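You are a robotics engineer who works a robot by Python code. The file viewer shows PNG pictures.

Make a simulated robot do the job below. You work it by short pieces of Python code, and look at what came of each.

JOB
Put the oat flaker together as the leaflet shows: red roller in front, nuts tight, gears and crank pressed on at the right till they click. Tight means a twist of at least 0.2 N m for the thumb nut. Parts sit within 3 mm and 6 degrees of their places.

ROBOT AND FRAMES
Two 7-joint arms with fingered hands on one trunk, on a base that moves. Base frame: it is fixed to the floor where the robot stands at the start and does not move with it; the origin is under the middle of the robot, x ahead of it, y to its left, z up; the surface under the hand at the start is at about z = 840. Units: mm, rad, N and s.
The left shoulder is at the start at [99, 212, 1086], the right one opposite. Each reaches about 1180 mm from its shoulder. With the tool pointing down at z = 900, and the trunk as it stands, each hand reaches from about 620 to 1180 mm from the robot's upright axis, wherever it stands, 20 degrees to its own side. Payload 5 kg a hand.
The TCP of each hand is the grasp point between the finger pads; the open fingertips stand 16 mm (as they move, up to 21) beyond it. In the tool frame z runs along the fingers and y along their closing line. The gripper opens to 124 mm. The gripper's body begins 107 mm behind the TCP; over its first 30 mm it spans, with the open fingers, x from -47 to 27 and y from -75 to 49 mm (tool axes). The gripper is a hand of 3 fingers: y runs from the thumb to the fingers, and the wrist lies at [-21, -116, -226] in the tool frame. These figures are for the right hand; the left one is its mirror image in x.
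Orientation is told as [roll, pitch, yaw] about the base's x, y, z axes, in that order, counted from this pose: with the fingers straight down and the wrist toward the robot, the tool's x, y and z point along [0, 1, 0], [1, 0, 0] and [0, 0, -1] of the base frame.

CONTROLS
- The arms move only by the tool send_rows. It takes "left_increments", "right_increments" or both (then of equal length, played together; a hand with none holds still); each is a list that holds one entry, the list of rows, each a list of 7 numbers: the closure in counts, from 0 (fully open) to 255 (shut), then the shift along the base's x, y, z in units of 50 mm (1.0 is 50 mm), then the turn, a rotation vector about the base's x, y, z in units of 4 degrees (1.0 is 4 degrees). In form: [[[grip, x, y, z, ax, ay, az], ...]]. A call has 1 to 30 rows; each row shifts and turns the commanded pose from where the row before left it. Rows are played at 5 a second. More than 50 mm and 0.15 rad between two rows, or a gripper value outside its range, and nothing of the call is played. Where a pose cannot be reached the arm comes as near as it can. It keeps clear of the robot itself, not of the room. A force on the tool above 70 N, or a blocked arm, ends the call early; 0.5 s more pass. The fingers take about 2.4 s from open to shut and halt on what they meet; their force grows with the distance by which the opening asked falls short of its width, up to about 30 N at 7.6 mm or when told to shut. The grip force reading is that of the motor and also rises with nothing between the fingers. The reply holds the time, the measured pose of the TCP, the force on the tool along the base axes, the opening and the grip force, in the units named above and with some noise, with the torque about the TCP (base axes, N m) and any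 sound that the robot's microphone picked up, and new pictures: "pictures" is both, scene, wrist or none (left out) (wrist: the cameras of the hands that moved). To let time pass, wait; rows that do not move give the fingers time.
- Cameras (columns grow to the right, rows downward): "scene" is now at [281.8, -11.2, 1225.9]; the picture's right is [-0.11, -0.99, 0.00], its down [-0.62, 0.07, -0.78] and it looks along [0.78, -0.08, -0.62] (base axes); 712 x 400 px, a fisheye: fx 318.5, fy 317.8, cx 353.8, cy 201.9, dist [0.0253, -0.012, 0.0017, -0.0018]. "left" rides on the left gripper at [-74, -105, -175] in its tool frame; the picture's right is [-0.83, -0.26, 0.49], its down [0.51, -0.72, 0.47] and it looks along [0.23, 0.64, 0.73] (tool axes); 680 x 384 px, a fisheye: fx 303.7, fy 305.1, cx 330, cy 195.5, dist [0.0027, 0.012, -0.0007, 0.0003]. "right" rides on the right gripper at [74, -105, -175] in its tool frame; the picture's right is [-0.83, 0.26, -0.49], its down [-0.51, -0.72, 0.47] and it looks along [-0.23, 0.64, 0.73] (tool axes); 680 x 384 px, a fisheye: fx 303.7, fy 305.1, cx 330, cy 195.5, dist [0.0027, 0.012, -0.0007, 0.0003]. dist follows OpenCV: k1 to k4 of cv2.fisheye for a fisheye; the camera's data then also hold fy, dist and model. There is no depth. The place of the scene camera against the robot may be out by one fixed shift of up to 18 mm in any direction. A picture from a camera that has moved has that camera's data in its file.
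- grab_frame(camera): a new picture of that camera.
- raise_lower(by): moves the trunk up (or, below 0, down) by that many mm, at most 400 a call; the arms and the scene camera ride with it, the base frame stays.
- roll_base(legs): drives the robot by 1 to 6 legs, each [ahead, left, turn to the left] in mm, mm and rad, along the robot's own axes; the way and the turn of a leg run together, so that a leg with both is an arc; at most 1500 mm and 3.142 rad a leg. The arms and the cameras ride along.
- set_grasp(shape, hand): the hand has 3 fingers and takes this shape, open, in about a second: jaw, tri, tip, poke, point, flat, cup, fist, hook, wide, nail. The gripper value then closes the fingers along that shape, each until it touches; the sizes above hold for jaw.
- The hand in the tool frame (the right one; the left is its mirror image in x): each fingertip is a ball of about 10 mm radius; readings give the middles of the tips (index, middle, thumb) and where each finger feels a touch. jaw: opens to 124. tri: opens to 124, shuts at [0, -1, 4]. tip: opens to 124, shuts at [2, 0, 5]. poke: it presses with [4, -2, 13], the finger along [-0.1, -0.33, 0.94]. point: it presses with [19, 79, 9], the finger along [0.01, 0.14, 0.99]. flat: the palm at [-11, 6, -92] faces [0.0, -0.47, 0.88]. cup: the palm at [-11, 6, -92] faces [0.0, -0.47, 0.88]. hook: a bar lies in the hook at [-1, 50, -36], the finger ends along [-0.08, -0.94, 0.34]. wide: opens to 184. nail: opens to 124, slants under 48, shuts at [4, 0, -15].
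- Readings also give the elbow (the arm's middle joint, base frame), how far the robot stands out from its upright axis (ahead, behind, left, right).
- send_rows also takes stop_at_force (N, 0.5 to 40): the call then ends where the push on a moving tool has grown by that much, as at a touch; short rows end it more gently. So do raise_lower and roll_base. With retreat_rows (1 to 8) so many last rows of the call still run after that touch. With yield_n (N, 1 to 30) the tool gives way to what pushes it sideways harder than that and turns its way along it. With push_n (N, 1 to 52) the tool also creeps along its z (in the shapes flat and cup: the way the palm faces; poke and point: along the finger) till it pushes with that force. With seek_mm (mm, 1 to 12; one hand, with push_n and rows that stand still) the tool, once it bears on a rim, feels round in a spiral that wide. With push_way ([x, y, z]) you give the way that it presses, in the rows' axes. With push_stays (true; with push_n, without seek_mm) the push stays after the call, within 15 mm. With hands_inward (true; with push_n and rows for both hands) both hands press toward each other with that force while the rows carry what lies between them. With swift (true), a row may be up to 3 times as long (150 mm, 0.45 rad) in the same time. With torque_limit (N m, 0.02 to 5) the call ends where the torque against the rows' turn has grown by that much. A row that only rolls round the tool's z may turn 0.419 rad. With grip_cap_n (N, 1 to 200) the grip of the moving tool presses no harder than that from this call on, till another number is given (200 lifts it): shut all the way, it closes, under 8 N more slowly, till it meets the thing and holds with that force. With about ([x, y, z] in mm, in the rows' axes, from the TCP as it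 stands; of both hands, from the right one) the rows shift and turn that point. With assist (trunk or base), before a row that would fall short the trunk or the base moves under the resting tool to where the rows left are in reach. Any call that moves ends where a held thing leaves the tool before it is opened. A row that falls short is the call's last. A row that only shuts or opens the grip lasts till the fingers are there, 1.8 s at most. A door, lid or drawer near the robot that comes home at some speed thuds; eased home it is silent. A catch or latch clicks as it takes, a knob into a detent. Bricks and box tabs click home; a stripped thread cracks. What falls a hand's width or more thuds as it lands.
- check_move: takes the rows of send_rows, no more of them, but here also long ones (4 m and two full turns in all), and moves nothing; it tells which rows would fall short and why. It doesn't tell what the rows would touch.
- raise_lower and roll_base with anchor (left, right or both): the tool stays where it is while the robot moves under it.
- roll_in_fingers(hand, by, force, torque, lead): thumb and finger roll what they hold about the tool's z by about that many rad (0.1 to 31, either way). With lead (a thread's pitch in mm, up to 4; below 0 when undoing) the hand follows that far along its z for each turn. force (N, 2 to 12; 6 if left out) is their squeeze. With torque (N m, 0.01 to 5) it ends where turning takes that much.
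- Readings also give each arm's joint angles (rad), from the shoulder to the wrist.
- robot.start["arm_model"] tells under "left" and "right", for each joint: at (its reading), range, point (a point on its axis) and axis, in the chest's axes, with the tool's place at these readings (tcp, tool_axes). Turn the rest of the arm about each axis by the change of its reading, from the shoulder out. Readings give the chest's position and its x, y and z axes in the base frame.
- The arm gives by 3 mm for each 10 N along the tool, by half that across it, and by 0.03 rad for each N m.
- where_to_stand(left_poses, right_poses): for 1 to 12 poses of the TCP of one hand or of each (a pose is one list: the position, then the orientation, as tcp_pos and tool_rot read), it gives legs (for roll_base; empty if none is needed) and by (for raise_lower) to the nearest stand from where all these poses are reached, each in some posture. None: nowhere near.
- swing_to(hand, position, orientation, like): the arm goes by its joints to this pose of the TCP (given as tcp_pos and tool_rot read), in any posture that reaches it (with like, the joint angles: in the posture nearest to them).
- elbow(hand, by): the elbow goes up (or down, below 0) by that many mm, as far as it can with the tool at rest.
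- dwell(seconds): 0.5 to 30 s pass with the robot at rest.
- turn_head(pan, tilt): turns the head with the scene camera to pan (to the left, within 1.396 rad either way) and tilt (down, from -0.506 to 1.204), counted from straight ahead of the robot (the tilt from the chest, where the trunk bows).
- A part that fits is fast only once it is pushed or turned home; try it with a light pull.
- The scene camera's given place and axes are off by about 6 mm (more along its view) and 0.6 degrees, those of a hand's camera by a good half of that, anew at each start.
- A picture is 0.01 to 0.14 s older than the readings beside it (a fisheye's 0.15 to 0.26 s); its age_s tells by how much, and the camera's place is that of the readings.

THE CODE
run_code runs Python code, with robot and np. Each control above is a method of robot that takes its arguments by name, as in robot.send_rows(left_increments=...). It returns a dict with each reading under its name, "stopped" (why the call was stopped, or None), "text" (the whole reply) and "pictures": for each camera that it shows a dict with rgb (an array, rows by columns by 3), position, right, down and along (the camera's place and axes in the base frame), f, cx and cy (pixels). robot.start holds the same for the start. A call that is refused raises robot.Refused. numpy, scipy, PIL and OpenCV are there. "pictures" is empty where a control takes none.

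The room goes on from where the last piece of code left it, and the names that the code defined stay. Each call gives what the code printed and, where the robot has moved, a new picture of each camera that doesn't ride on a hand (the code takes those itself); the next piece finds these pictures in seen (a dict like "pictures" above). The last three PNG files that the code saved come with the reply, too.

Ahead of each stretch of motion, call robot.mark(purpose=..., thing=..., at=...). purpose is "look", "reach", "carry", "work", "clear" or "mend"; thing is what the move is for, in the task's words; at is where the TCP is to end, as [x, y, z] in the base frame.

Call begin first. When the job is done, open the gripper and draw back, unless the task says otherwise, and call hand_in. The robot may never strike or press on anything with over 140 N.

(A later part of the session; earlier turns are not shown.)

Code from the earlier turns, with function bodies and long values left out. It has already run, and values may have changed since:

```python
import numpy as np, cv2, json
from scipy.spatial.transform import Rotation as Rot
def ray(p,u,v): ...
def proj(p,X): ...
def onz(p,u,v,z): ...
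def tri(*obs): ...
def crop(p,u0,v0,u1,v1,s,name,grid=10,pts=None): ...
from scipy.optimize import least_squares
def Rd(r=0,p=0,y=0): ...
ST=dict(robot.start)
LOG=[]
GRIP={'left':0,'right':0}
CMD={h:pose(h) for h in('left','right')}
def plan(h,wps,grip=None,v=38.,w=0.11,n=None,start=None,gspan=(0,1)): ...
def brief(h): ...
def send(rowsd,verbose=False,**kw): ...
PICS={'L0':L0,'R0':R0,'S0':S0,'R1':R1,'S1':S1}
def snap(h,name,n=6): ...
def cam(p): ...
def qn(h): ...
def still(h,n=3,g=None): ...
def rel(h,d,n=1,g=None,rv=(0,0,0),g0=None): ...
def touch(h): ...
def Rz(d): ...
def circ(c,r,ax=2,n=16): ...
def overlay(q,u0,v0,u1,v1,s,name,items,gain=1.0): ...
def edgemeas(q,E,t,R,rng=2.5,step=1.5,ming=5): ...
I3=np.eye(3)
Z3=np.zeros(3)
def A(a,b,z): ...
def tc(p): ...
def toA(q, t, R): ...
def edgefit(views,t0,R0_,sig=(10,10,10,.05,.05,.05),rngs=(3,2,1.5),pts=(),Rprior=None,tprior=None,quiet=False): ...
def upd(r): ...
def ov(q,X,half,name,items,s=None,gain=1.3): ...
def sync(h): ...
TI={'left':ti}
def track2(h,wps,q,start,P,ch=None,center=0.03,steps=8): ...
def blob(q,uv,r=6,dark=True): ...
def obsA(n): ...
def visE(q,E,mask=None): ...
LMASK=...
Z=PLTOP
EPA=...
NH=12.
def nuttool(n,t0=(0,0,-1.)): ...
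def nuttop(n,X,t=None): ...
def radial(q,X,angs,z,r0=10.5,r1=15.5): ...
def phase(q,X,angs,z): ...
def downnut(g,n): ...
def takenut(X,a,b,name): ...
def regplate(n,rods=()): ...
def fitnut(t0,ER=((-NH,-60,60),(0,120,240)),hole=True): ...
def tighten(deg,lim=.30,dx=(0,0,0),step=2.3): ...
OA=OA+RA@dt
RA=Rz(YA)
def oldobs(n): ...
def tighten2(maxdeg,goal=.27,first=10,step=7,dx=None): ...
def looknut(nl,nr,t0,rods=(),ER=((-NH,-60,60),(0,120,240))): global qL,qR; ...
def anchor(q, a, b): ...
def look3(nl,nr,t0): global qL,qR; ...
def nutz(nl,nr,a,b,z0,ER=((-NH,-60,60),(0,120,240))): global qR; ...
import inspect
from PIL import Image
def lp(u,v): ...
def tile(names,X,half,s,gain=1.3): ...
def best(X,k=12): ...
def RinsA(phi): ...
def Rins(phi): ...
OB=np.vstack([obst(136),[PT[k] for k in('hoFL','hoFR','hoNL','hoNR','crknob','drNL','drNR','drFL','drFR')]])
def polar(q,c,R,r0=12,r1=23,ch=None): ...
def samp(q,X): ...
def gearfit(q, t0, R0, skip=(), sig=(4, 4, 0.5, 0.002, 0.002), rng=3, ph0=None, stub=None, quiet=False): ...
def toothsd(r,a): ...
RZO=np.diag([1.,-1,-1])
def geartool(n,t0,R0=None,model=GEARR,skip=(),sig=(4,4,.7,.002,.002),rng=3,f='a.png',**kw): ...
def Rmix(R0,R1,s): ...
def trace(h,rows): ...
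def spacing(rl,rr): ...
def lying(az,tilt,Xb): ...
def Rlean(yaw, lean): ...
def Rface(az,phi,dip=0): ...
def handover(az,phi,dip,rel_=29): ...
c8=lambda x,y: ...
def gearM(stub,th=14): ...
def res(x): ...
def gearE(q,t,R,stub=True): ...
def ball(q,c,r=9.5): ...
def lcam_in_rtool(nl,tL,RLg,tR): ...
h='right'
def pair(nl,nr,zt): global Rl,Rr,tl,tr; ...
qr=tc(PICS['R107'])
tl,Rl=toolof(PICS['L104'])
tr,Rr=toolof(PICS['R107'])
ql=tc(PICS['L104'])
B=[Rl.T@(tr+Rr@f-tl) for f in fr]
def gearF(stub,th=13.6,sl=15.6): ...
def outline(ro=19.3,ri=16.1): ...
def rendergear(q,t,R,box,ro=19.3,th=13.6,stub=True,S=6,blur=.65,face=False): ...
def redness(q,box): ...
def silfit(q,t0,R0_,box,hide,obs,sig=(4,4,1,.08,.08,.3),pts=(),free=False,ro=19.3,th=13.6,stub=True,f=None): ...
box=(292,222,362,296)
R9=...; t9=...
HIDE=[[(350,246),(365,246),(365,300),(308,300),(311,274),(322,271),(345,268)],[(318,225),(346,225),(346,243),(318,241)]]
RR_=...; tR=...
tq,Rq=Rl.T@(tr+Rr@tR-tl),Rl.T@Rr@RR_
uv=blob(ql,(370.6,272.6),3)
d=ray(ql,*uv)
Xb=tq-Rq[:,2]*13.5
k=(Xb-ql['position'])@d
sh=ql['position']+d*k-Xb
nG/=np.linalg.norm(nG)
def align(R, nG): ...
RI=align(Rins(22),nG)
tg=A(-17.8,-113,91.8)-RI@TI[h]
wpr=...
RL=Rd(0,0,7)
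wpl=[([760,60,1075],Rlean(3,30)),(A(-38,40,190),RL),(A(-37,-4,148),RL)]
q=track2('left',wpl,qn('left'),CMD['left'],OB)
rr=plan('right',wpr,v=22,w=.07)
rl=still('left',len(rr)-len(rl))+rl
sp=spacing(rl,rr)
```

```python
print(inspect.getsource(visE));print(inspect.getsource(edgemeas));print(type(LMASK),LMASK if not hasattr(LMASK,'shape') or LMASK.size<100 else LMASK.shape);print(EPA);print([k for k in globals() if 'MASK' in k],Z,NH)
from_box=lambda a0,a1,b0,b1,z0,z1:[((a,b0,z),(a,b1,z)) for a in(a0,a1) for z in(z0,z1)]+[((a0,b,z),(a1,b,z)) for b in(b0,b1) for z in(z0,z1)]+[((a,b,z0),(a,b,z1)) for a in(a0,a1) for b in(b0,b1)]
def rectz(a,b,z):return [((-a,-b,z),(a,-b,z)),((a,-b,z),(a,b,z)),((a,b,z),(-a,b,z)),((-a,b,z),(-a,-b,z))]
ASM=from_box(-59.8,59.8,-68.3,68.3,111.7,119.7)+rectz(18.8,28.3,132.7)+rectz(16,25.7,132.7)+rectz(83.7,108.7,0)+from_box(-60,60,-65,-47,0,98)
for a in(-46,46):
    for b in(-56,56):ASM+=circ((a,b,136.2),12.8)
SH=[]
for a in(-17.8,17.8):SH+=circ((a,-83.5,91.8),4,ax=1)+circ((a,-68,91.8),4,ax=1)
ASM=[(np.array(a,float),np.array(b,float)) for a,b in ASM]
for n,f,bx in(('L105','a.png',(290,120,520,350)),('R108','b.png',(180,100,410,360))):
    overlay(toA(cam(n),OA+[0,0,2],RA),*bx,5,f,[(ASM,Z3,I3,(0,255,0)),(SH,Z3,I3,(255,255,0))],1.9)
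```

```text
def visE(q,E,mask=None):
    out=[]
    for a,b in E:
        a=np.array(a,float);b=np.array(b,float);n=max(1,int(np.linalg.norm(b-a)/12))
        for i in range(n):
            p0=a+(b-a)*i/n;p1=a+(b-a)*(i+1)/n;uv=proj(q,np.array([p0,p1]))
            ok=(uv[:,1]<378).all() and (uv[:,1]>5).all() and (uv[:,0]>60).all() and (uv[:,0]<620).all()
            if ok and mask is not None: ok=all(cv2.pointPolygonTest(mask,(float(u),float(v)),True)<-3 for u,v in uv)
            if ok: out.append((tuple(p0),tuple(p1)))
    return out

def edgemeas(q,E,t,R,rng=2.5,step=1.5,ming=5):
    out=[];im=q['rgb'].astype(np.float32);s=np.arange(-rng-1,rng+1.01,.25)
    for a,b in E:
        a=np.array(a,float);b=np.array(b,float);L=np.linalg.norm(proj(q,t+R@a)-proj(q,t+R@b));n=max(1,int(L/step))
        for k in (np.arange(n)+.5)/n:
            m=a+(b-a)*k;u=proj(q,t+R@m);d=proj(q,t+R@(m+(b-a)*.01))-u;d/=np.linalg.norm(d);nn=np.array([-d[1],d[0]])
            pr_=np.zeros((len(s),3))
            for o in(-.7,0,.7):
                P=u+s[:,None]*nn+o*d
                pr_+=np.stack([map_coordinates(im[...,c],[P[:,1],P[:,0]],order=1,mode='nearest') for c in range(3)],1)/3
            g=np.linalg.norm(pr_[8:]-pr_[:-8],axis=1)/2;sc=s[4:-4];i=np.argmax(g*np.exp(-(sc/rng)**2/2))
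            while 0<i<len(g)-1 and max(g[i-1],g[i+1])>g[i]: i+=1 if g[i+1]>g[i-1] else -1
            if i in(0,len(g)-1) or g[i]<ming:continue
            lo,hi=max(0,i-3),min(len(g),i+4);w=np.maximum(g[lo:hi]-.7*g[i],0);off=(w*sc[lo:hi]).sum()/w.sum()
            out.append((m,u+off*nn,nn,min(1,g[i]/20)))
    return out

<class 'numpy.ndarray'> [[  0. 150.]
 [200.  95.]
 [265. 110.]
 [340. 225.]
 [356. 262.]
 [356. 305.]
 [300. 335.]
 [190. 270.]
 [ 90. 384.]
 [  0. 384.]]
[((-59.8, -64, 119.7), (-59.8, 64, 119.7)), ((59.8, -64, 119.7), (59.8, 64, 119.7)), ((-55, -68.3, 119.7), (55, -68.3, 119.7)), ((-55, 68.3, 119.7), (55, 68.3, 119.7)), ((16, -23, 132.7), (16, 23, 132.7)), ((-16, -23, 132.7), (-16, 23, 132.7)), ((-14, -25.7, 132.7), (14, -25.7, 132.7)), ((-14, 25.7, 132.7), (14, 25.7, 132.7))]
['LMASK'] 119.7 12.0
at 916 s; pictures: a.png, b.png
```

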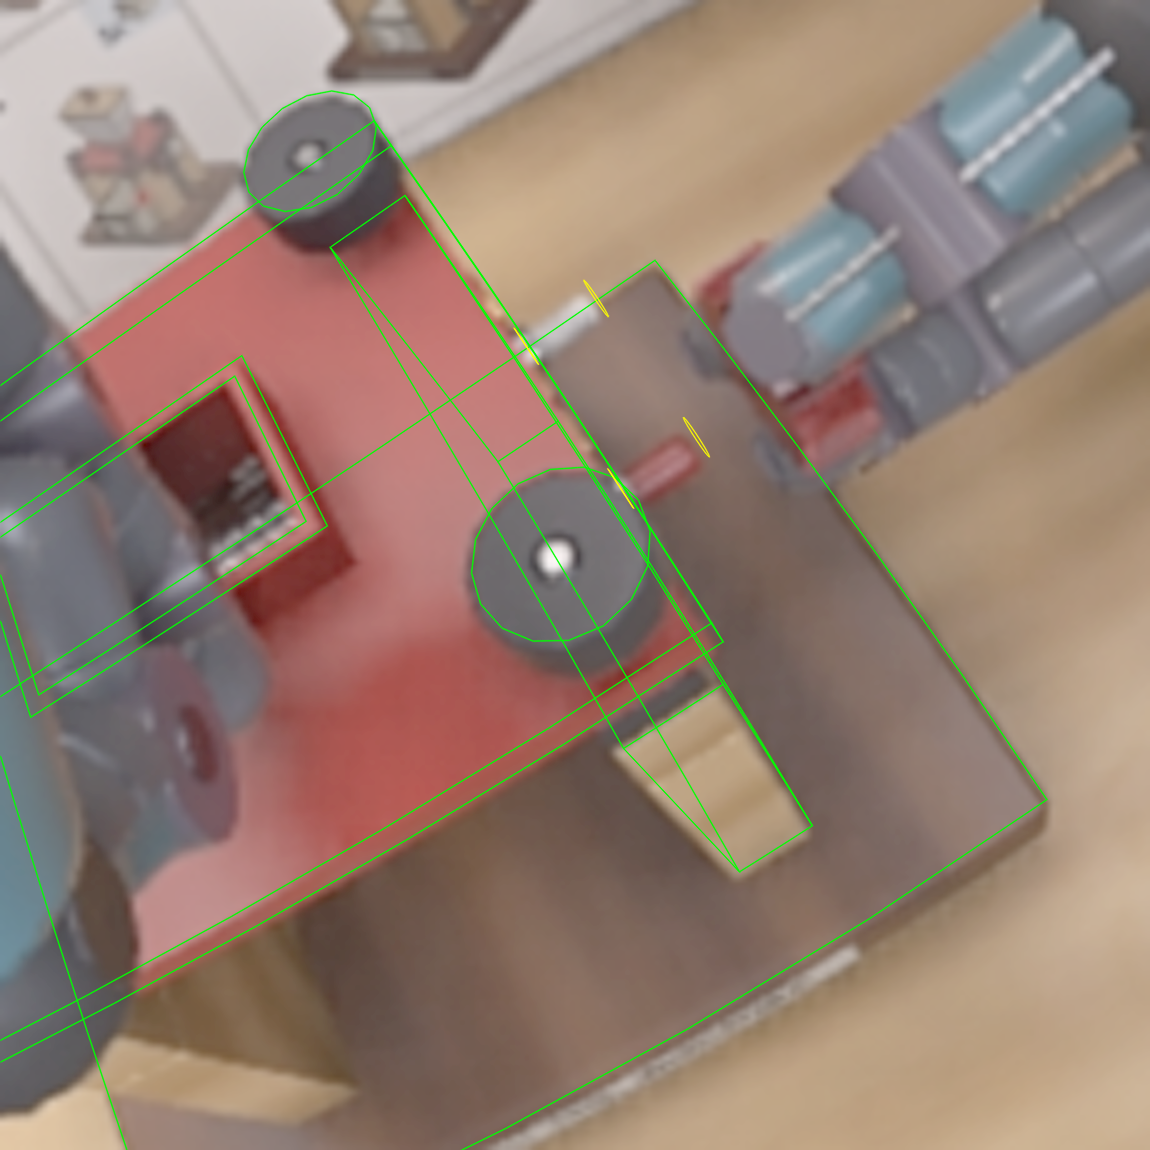

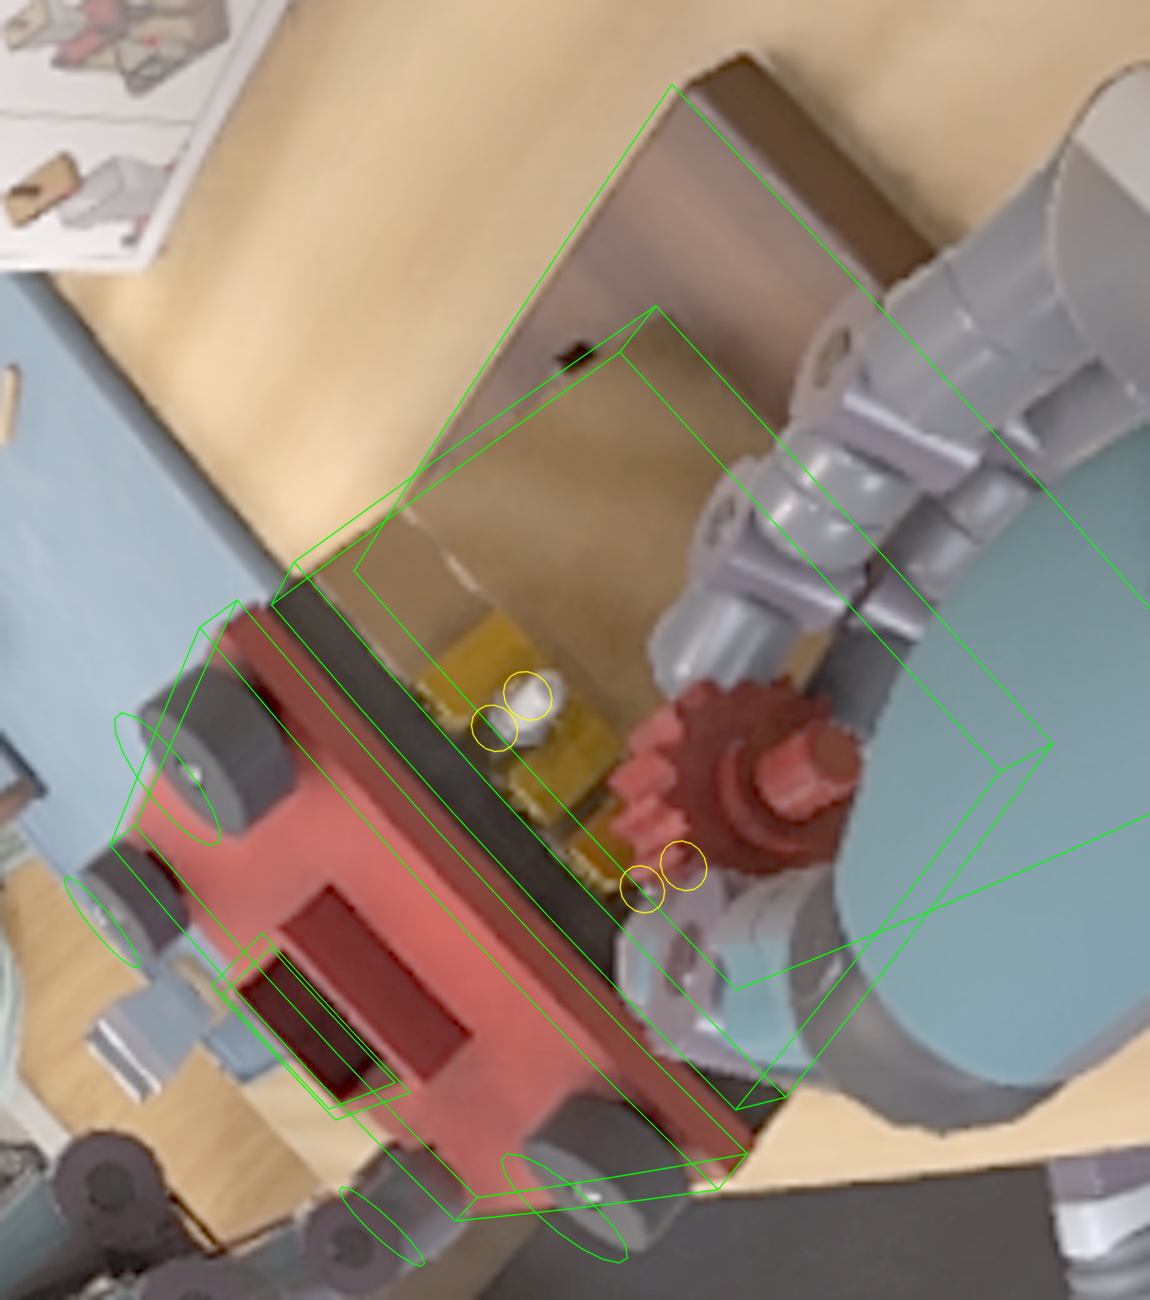

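```python
RMASK=np.array([[680,150],[480,135],[410,105],[385,125],[345,160],[308,225],[300,250],[300,300],[325,318],[380,330],[470,262],[580,384],[680,384]],np.float32)
ER_=[((-55,-68.3,111.7),(55,-68.3,111.7)),((-30,-68.3,119.7),(30,-68.3,119.7)),((59.8,-35,119.7),(59.8,40,119.7)),((83.7,-105,0),(83.7,0,0)),((30,-108.7,0),(80,-108.7,0)),((34,-65,98),(58,-65,98)),((60,-65,66),(60,-65,96)),((-14,-25.7,132.7),(14,-25.7,132.7)),((-14,25.7,132.7),(14,25.7,132.7)),((-16,-28.3,119.7),(16,-28.3,119.7))]
def regR(n,t0=None,R0_=None,rods=((46,-56),(-46,-56)),quiet=False):
    qq=cam(n);t0=OA+[0,0,0] if t0 is None else t0;R0_=RA if R0_ is None else R0_;q=toA(qq,t0,R0_);pts=[]
    for a,b in rods:
        uv=blob(q,blob(q,proj(q,[a,b,136.3]),5,False),3,False);pts.append((qq,(a,b,136.3),uv))
    t,R=edgefit([(qq,visE(q,ER_,RMASK))],t0,R0_,sig=(4,4,4,.008,.008,.008),rngs=(4,2.5,1.5),pts=pts*2,quiet=quiet);return toA(qq,t,R),t,R
EL_=[((-59.8,-45,111.7),(-59.8,64,111.7)),((59.8,-40,119.7),(59.8,40,119.7)),((-20,-68.3,119.7),(30,-68.3,119.7)),((-83.7,-108.7,0),(-83.7,-60,0)),((-80,-108.7,0),(-30,-108.7,0)),((-60,-65,5),(-60,-65,90)),((-60,-47,5),(-60,-47,90)),((-60,-63,0),(-60,-49,0)),((16,-23,132.7),(16,0,132.7)),((-16,-23,132.7),(-16,0,132.7)),((-14,-25.7,132.7),(14,-25.7,132.7))]
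def regL(n,t0=None,R0_=None):
    qq=cam(n);t0=OA+[0,0,2] if t0 is None else t0;R0_=RA if R0_ is None else R0_;q=toA(qq,t0,R0_);pts=[]
    for a,b in((46,-56),(-46,-56)):
        uv=blob(q,blob(q,proj(q,[a,b,136.3]),6,False),4,False);pts.append((qq,(a,b,136.3),uv))
    t,R=edgefit([(qq,visE(q,EL_,LMASK))],t0,R0_,sig=(4,4,3,.005,.005,.008),rngs=(3,2,1.5),pts=pts*2);return toA(qq,t,R),t,R
qR,tA,RAr=regR('R108');qL,_,_=regL('L105')
ov(qR,[5,-75,92],45,'a.png',[(ASM,Z3,I3,(0,255,0)),(SH,Z3,I3,(255,255,0))],s=7,gain=2.2)
ov(qL,[0,-90,92],45,'b.png',[(ASM,Z3,I3,(0,255,0)),(SH,Z3,I3,(255,255,0))],s=7,gain=1.9)
```

```text
efit t [ 724.4 -388.8  865.9] eul [ 0.27 -0.55 10.98] sd [0.25 0.51 0.3 ] [0.14 0.16 0.23] n 287 med 0.15
efit t [ 723.4 -387.   868.3] eul [-0.38  0.22 11.29] sd [0.44 0.3  0.52] [0.16 0.13 0.22] n 210 med 0.22
a.png u0,v0,s 251 209 7
b.png u0,v0,s 379 144 7
at 916 s; pictures: a.png, b.png
```

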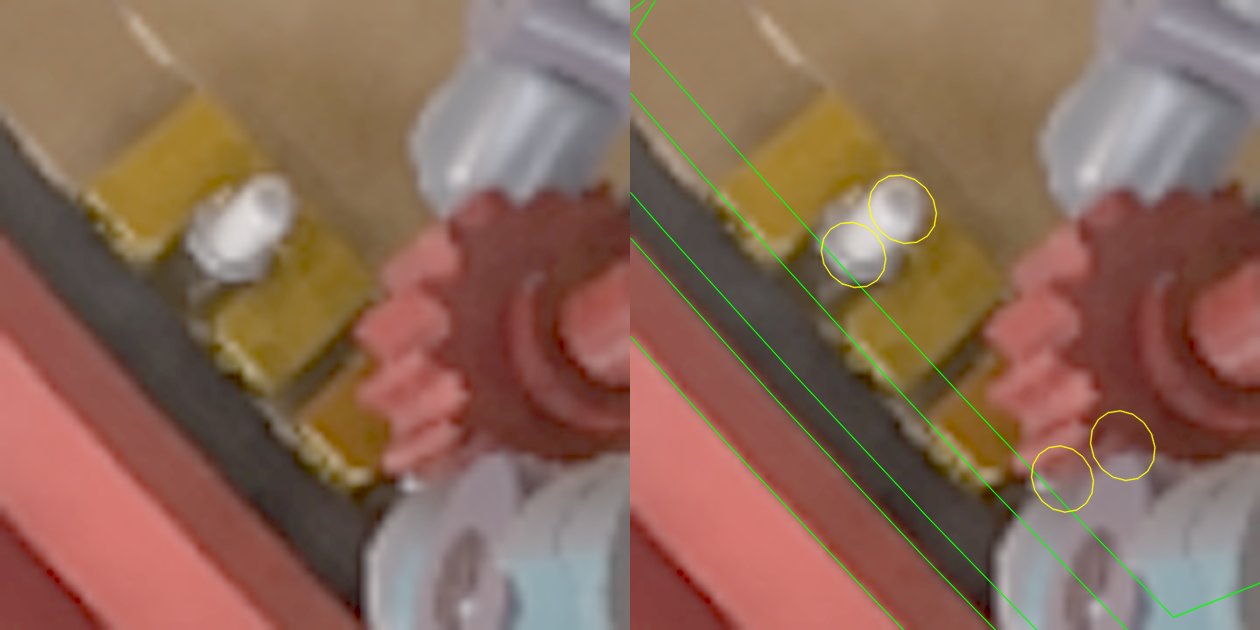

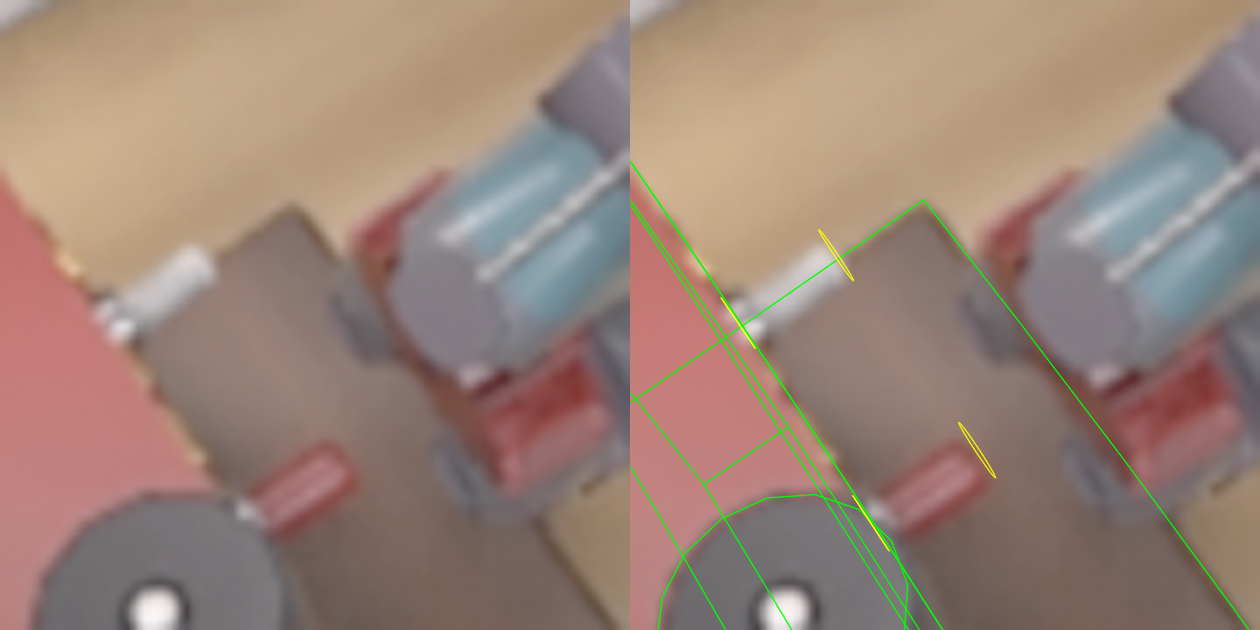

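```python
Ww,e=tri((qR,288.8,237.1),(qL,408.1,180.5));print('white tip',Ww.round(2),e)
Wr=onz(qL,427.9,208.8,Ww[2]);print('red tip',Wr.round(2))
def toolinA(nr,qR):
    # tool pose in the assembly frame, from the registered camera
    q=tc(PICS[nr]);M=lambda c:np.stack([c['right'],c['down'],c['along']],1);Rt=M(qR)@M(q).T;return qR['position']-Rt@q['position'],Rt
qr=tc(PICS['R108'])
tR2,RR2=silfit(qr,tR,RR_,box,HIDE+[[(292,262),(312,262),(312,296),(292,296)],[(292,222),(306,222),(306,296),(292,296)]],np.clip((redness(qr,box)-.1)/.9,0,1),sig=(1,1,.3,.02,.02,.1),pts=[((0,0,15.6),(346.0,251.4))],ro=18.7,th=13.5)
ov(qr,tR,40,'c.png',[(gearF(1),tR,RR_,(0,255,0))],s=8,gain=2.2)
tT,RT=toolinA('R108',qR);tg_,Rg_=tT+RT@tR,RT@RR_;print('gear face',tg_.round(1),'bore',(tg_-Rg_[:,2]*13.5).round(1),'axis',Rg_[:,2].round(3))
fr=np.array(ST['right_fingertips'])
SH=[]
for W in(Ww,Wr):SH+=circ(W,3.1,ax=1)+circ(W+[0,12.5,0],3.1,ax=1)
ov(qL,[-10,-95,92],36,'b.png',[(gearF(1),tg_,Rg_,(0,255,0)),(SH+sum([ball(qL,tT+RT@f,9.3) for f in fr],[]),Z3,I3,(255,255,0))],s=9,gain=1.9)
```

```text
white tip [ 18.46 -83.23  90.94] [0.5, 0.5]
red tip [-17.99 -82.94  90.94]
sil t [ 1.3 -1.6 -5.2] axis [-0.105 -0.032 -0.994] ro,th 18.71 13.5 cost 305 sd [0.2 0.2 0.2] [0.5 0.6 1.4]
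c.png u0,v0,s 294 218 8
gear face [ -13.9 -108.9   90.9] bore [-13.8 -95.4  90.9] axis [-0.005 -1.     0.006]
b.png u0,v0,s 398 158 9
at 916 s; pictures: c.png, b.png
```

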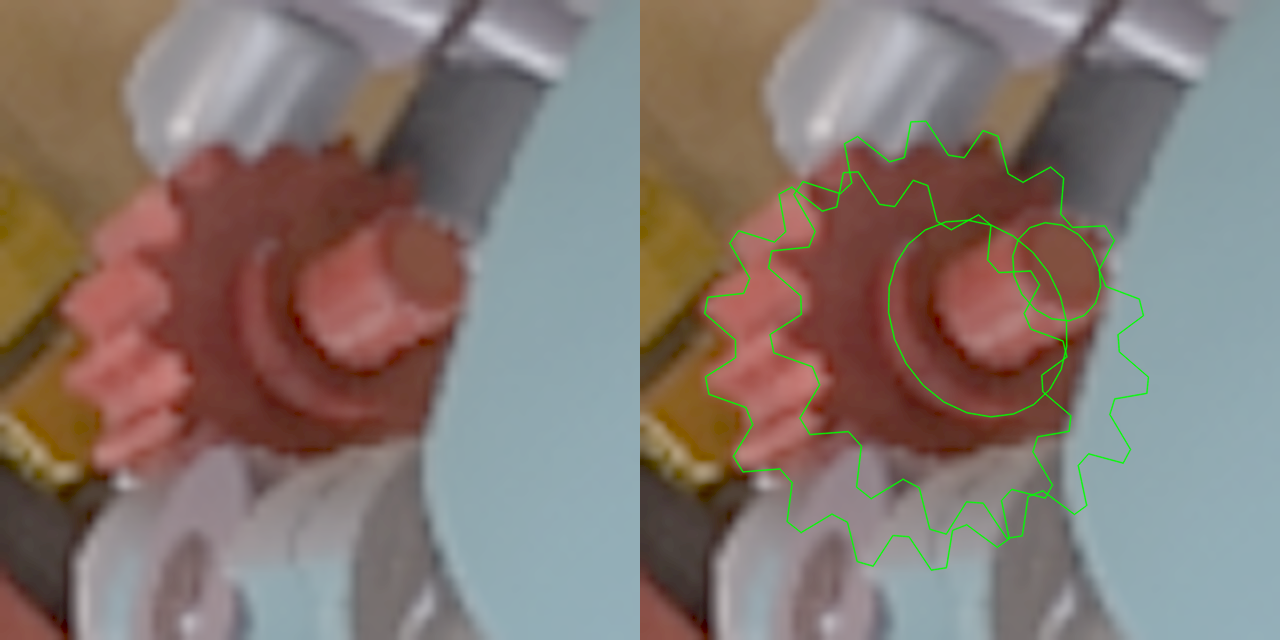

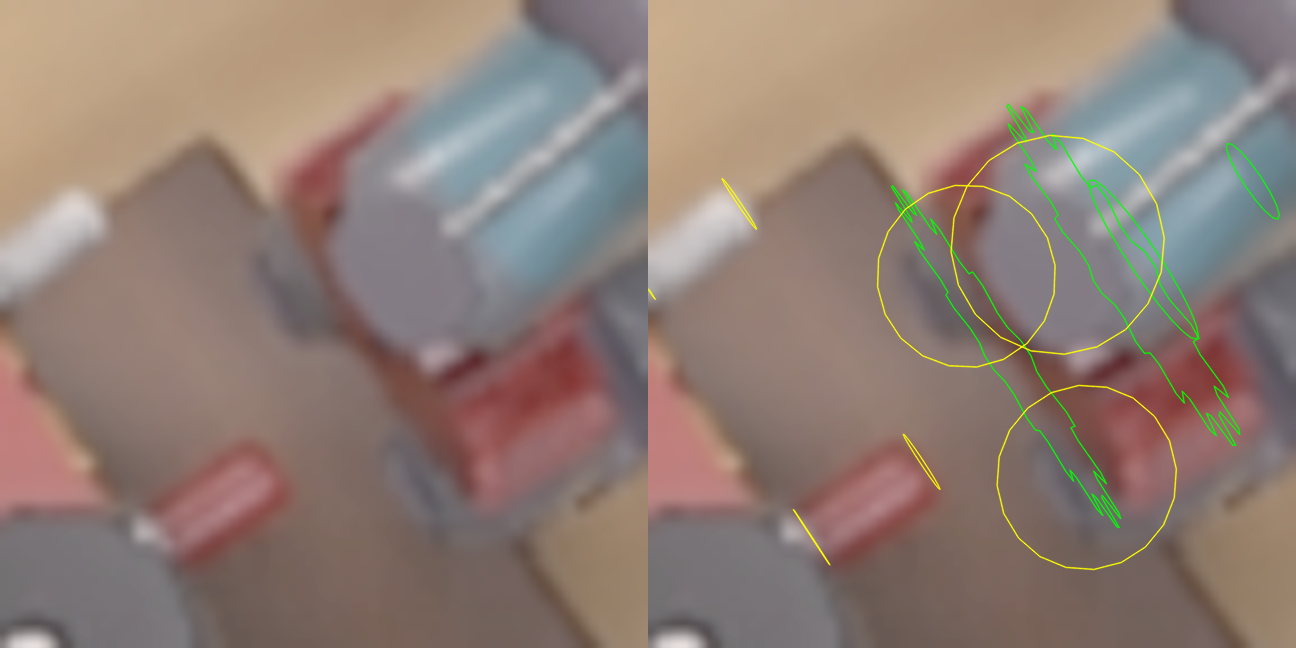

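```python
robot.mark(purpose='work',thing='hold the flaker down',at=A(-37,-4,133).round().tolist())
CMD['left']=sync('left')
r=send({'left':rel('left',[0,0,-18],8)},stop_at_force=3);touch('left')
r=send({'left':still('left',8)},push_n=25,push_way=[0,0,-1],push_stays=True);touch('left')
robot.mark(purpose='carry',thing='red gear',at=A(-17.8,-85,92).round().tolist())
CMD[h]=sync(h)
r=send({h:rel(h,RA@[-3.3,9,-.6],4)+still(h,3)},stop_at_force=3);brief('left')
snap('left','L106');snap('right','R109')
qR,tA,RAr=regR('R109',tA,RAr);qL,tAl,RAl=regL('L106')
tT,RT=toolinA('R109',qR);tg_,Rg_=tT+RT@tR,RT@RR_;print('gear face',tg_.round(1),'bore',(tg_-Rg_[:,2]*13.5).round(1),'axis',Rg_[:,2].round(3))
ov(qR,[0,-85,92],40,'a.png',[(gearF(1),tg_,Rg_,(0,255,0)),(SH,Z3,I3,(255,255,0))],s=8,gain=2.2)
ov(qL,[-10,-90,92],36,'b.png',[(gearF(1),tg_,Rg_,(0,255,0)),(SH,Z3,I3,(255,255,0))],s=9,gain=1.9)
```

```text
DEV left [ 1.2 -1.1  4.8] 0.006
  >> ["left joints allow a turn about the tool's z of: [2.618, -0.524]"]
left: t=917.8 pos=[690.8, -395.7, 999.2] rpy=[-0.4, -0.1, 7.0] F=[3.4, 0.6, 8.4] T=[-0.07, -0.02, -0.05] open=0.2 gf=0.1
left {'left_fingertips': [[-5.8, -0.2, 4.2], [12.3, -4.9, -57.0], [-8.0, -4.3, -48.8]]}
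  >> ["left joints allow a turn about the tool's z of: [2.618, -0.524]", 'stopped in row 2 (right hand): the held thing left the tool; the commanded pose is now the measured one']
STOPPED stopped in row 2 (right hand): the held thing left the tool; the commanded pose is now the measured one
left: t=918.6 pos=[690.4, -396.0, 999.5] rpy=[-0.5, -0.2, 7.0] F=[-1.0, 0.0, 2.8] T=[0.0, 0.01, -0.01] open=0.2 gf=0.0
left {'left_fingertips': [[-5.8, -0.2, 4.2], [12.3, -4.9, -57.0], [-8.0, -4.3, -48.8]]}
  >> ["right joints allow a turn about the tool's z of: [0.698, -2.618]", "stopped in row 4 (right hand): the force on the tool changed by as much as was asked; the commanded pose now lies on the row's line, as far along as the tool got"]
STOPPED stopped in row 4 (right hand): the force on the tool changed by as much as was asked; the commanded pose now lies on the row's line, as far along as the tool got
right: t=920.0 pos=[727.4, -492.3, 955.1] rpy=[95.3, 68.2, 15.7] F=[0.8, 0.7, 1.0] T=[-0.02, 0.01, -0.04] open=0.1 gf=8.9
left: t=920.0 pos=[691.4, -395.3, 1001.0] rpy=[-0.5, -0.2, 7.0] F=[-1.1, 0.0, 2.1] T=[0.02, -0.02, -0.04] open=0.2 gf=0.0
efit t [ 724.3 -391.5  867.3] eul [ 0.24 -0.72 10.75] sd [0.24 0.46 0.29] [0.13 0.1  0.22] n 273 med 0.18
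efit t [ 724.6 -387.8  868.6] eul [-0.37  0.14 11.21] sd [0.45 0.31 0.51] [0.16 0.13 0.22] n 209 med 0.25
gear face [ -14.5 -103.7   90.6] bore [-14.5 -90.2  90.5] axis [-0.001 -1.     0.007]
a.png u0,v0,s 268 213 8
b.png u0,v0,s 391 156 9
at 920 s; pictures: scene, a.png, b.png
```

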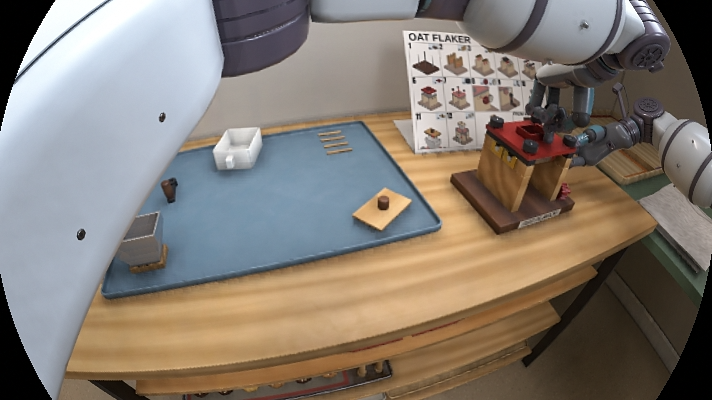

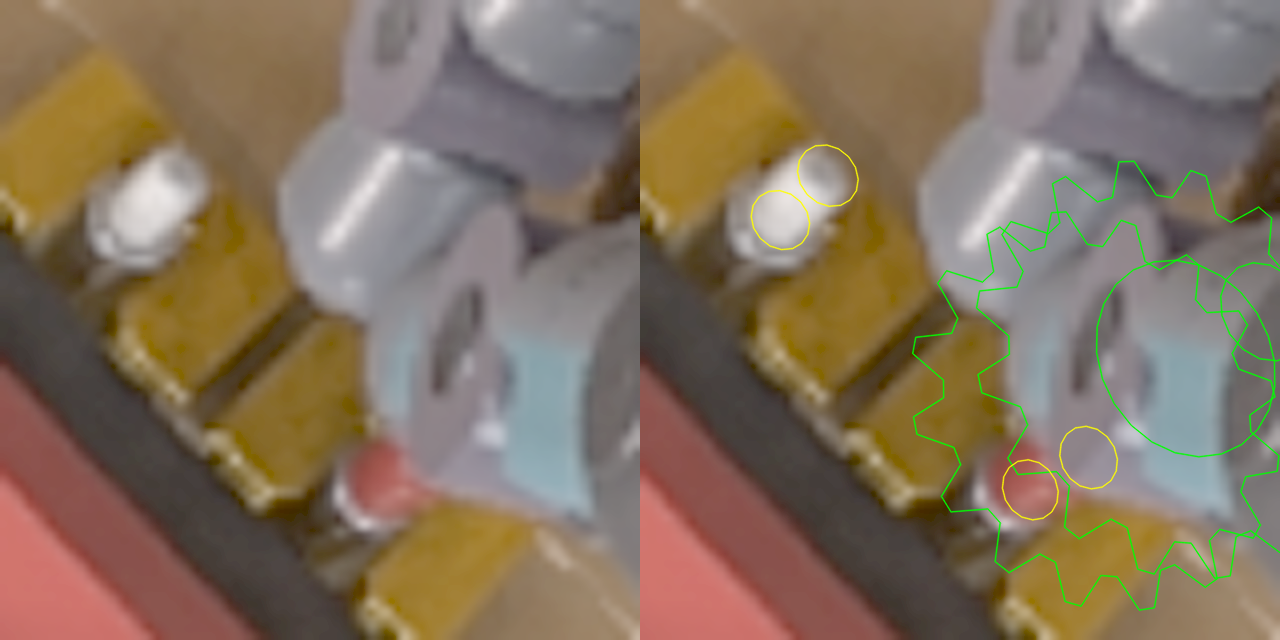

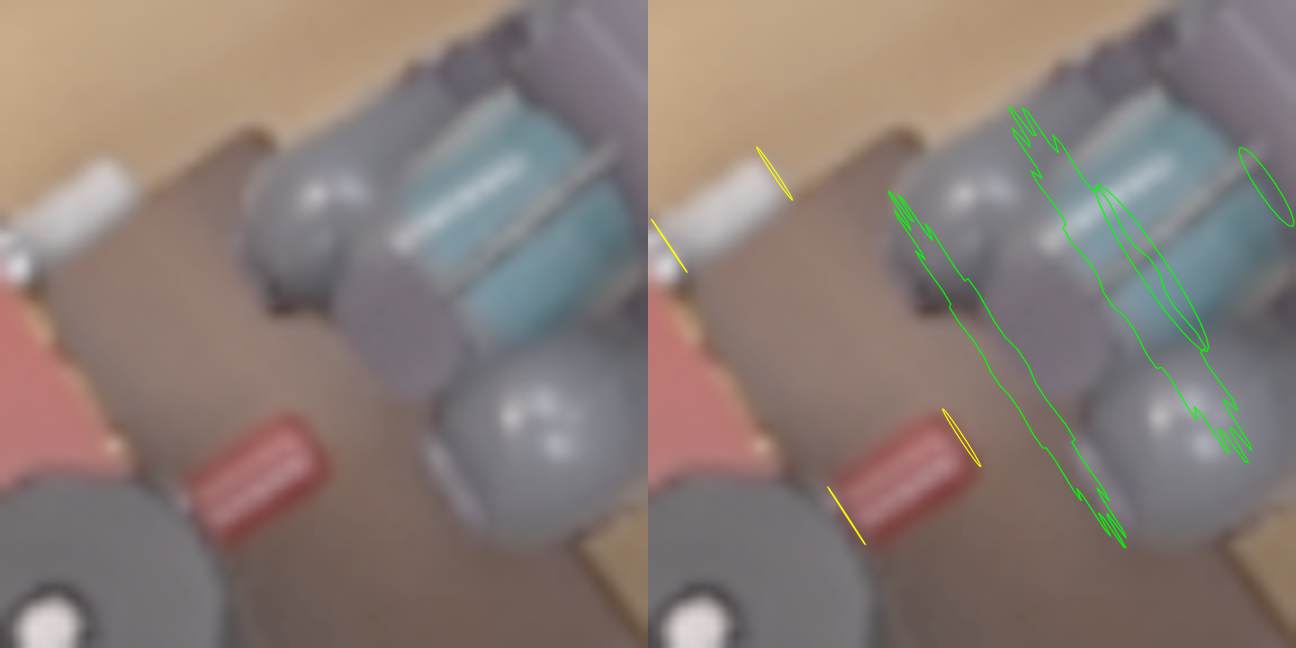

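```python
for l in LOG[-5:]:
    print(l['t'],l['right_opening'],l['right_finger_force'],l['right_fingertips'],l.get('right_touch'),l['right_force'],[x for x in l['text'].split('\n') if 'heard' in x])
snap('scene','S25')
Image.fromarray(np.vstack([PICS['L106']['rgb'],PICS['R109']['rgb']])).resize((1360,1536),Image.LANCZOS).save('a.png')
crop(PICS['S25'],520,140,620,230,10,'b.png')
```

```text
911.2 24.1 6.2 [[13.6, 18.3, 4.6], [-13.7, 20.2, 5.0], [0.0, -27.1, 3.9]] [[9.2, 11.9, 5.4], [-7.3, 13.7, 4.8], [-0.7, -17.7, 4.3]] [0.0, -0.7, -1.0] []
915.7 24.7 6.2 [[11.9, 19.3, 4.6], [-11.9, 21.6, 5.6], [0.8, -26.6, 2.7]] [[7.3, 13.2, 5.1], [-7.9, 13.6, 3.7], [-0.1, -18.7, 3.5]] [0.5, 0.0, 0.5] []
917.8 18.9 4.2 [[11.5, 12.9, 5.2], [-11.6, 18.0, 4.3], [0.5, -22.2, 2.8]] None [0.3, -0.3, 0.5] []
918.6 2.9 0.1 [[12.0, 7.2, 5.0], [-12.2, 10.6, 4.2], [0.3, -15.3, 3.3]] None [0.1, 0.1, 0.0] []
920.0 0.1 8.9 [[15.0, 9.9, 6.3], [-13.5, -0.1, 3.0], [2.5, 0.6, 1.8]] None [0.8, 0.7, 1.0] []
at 920 s; pictures: a.png, b.png
```

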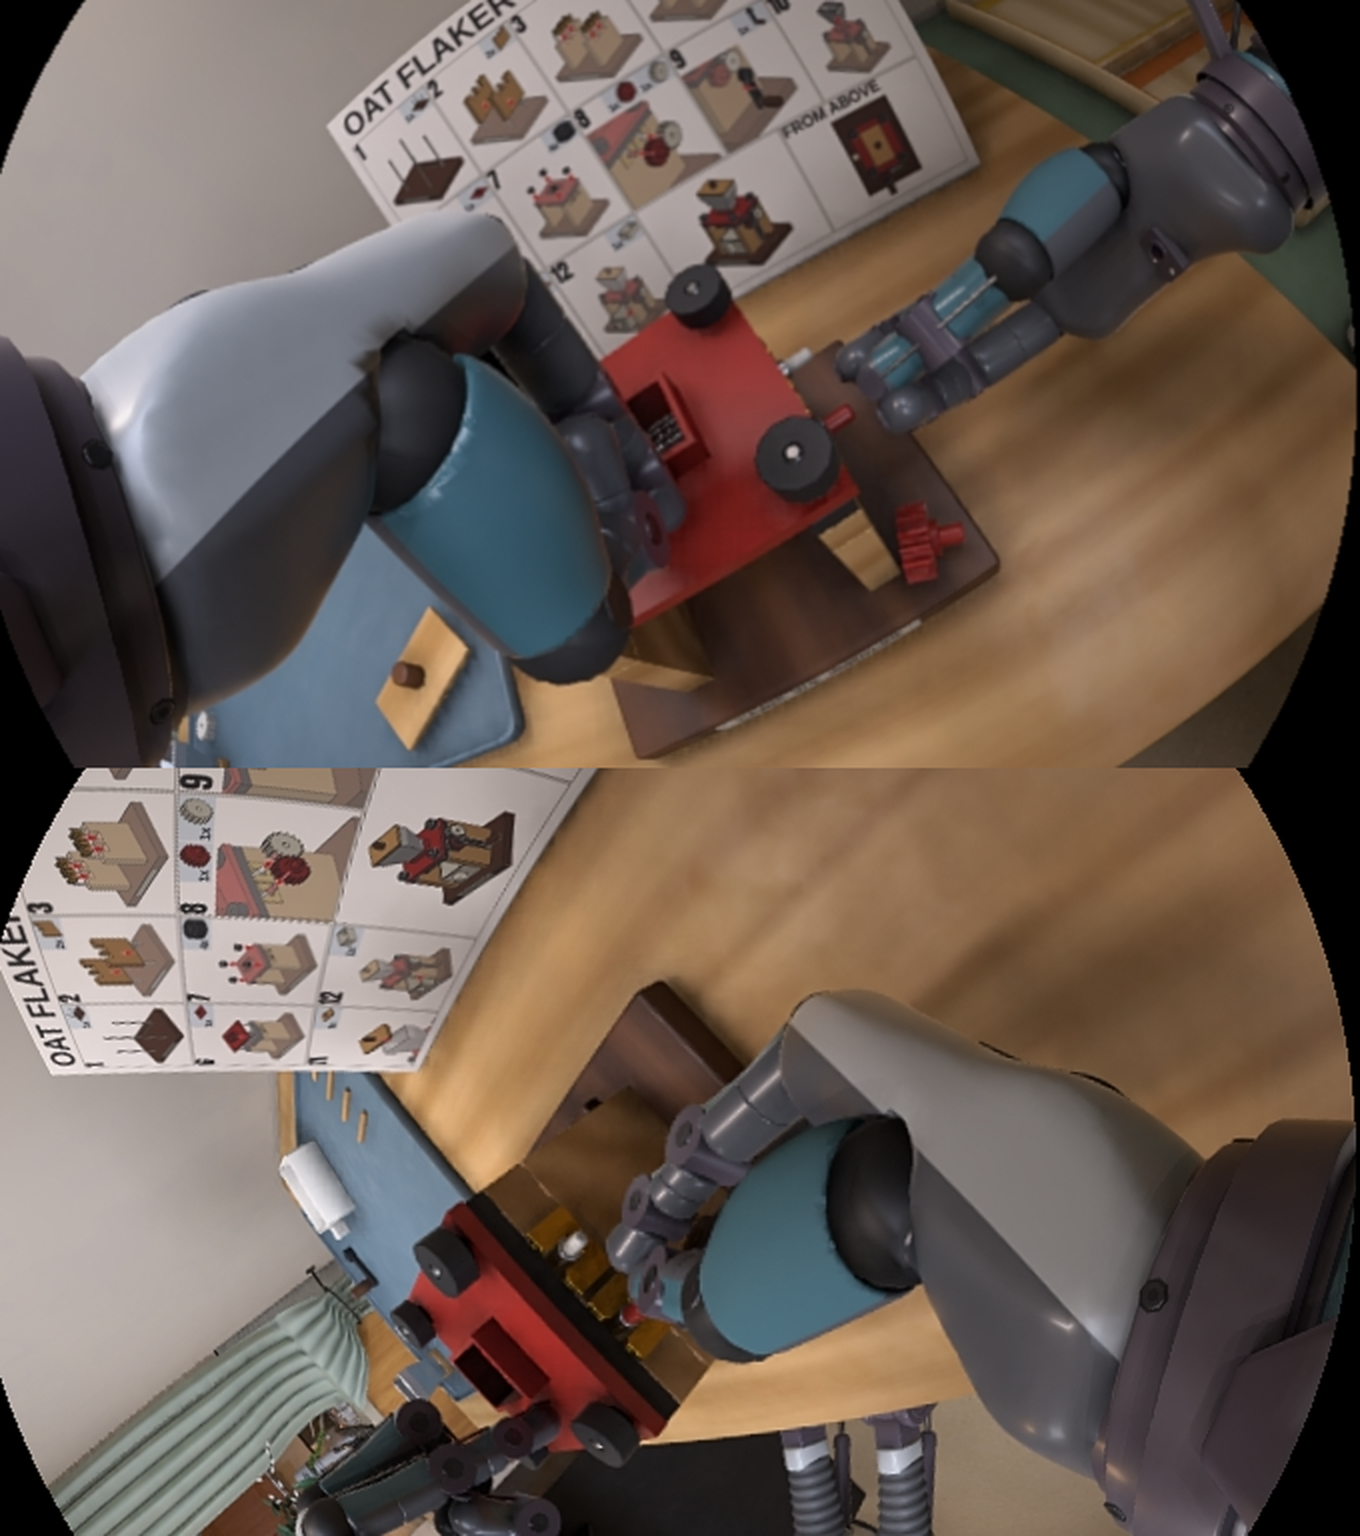

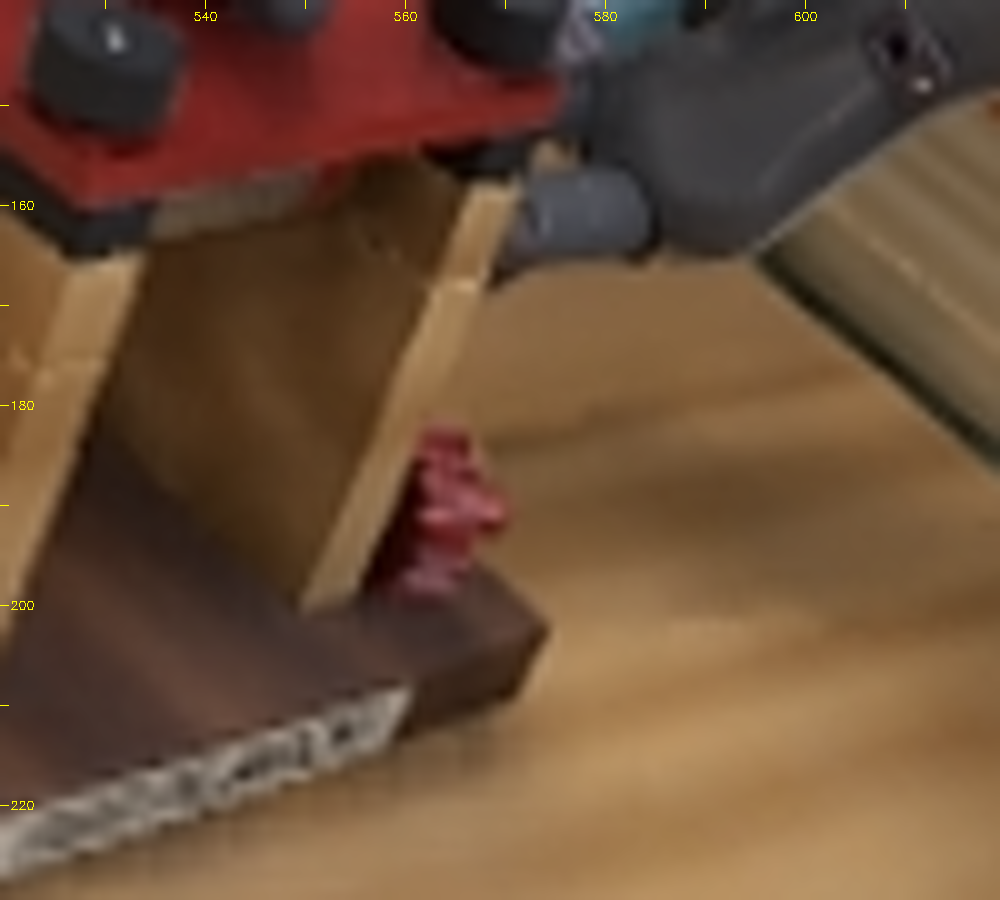

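```python
def standing(a,b,az,z=18.4,ph=0):
    n=np.array([np.cos(np.radians(az)),np.sin(np.radians(az)),0]);x=np.cross([0,0,1.],n);R=np.column_stack([x,np.cross(n,x),n])@Rz(ph);return np.array([a,b,z]),R
X=onz(qL,463,271,18.4);S_=onz(qL,480.5,266,18.4);print(X,S_,np.degrees(np.arctan2(*(S_-X)[[1,0]])))
az=np.degrees(np.arctan2(*(S_-X)[[1,0]]));t,R=standing(X[0],X[1],az)
bx=(438,242,492,300)
obs=np.clip((redness(qL,bx)-.45)/.5,0,1)
tS,RS=silfit(qL,t,R,bx,[],obs,sig=(4,.2,4,.01,.2,.3),ro=18.8,th=13.5,f='c.png')
ov(qL,tS,32,'a.png',[(gearF(1),tS,RS,(0,255,0))],s=10,gain=2.2)
qs=toA(cam('S25'),OA+[0,0,1],RA);ov(qs,tS,24,'b.png',[(gearF(1),tS,RS,(0,255,0)),(ASM,Z3,I3,(255,255,0))],s=12,gain=1.8)
print(np.degrees(np.arctan2(RS[1,2],RS[0,2])))
```

```text
[-59.88661437 -81.97700875  18.4       ] [-65.57915105 -98.40366359  18.4       ] -109.11338335162941
sil t [-60.4 -84.3  19.2] axis [-0.429 -0.896  0.112] ro,th 18.86 13.53 cost 1572 sd [0.1 0.2 0.1] [0.3 0.3 0.9]
a.png u0,v0,s 433 238 10
b.png u0,v0,s 540 166 12
-115.59182161237838
at 920 s; pictures: c.png, a.png, b.png
```

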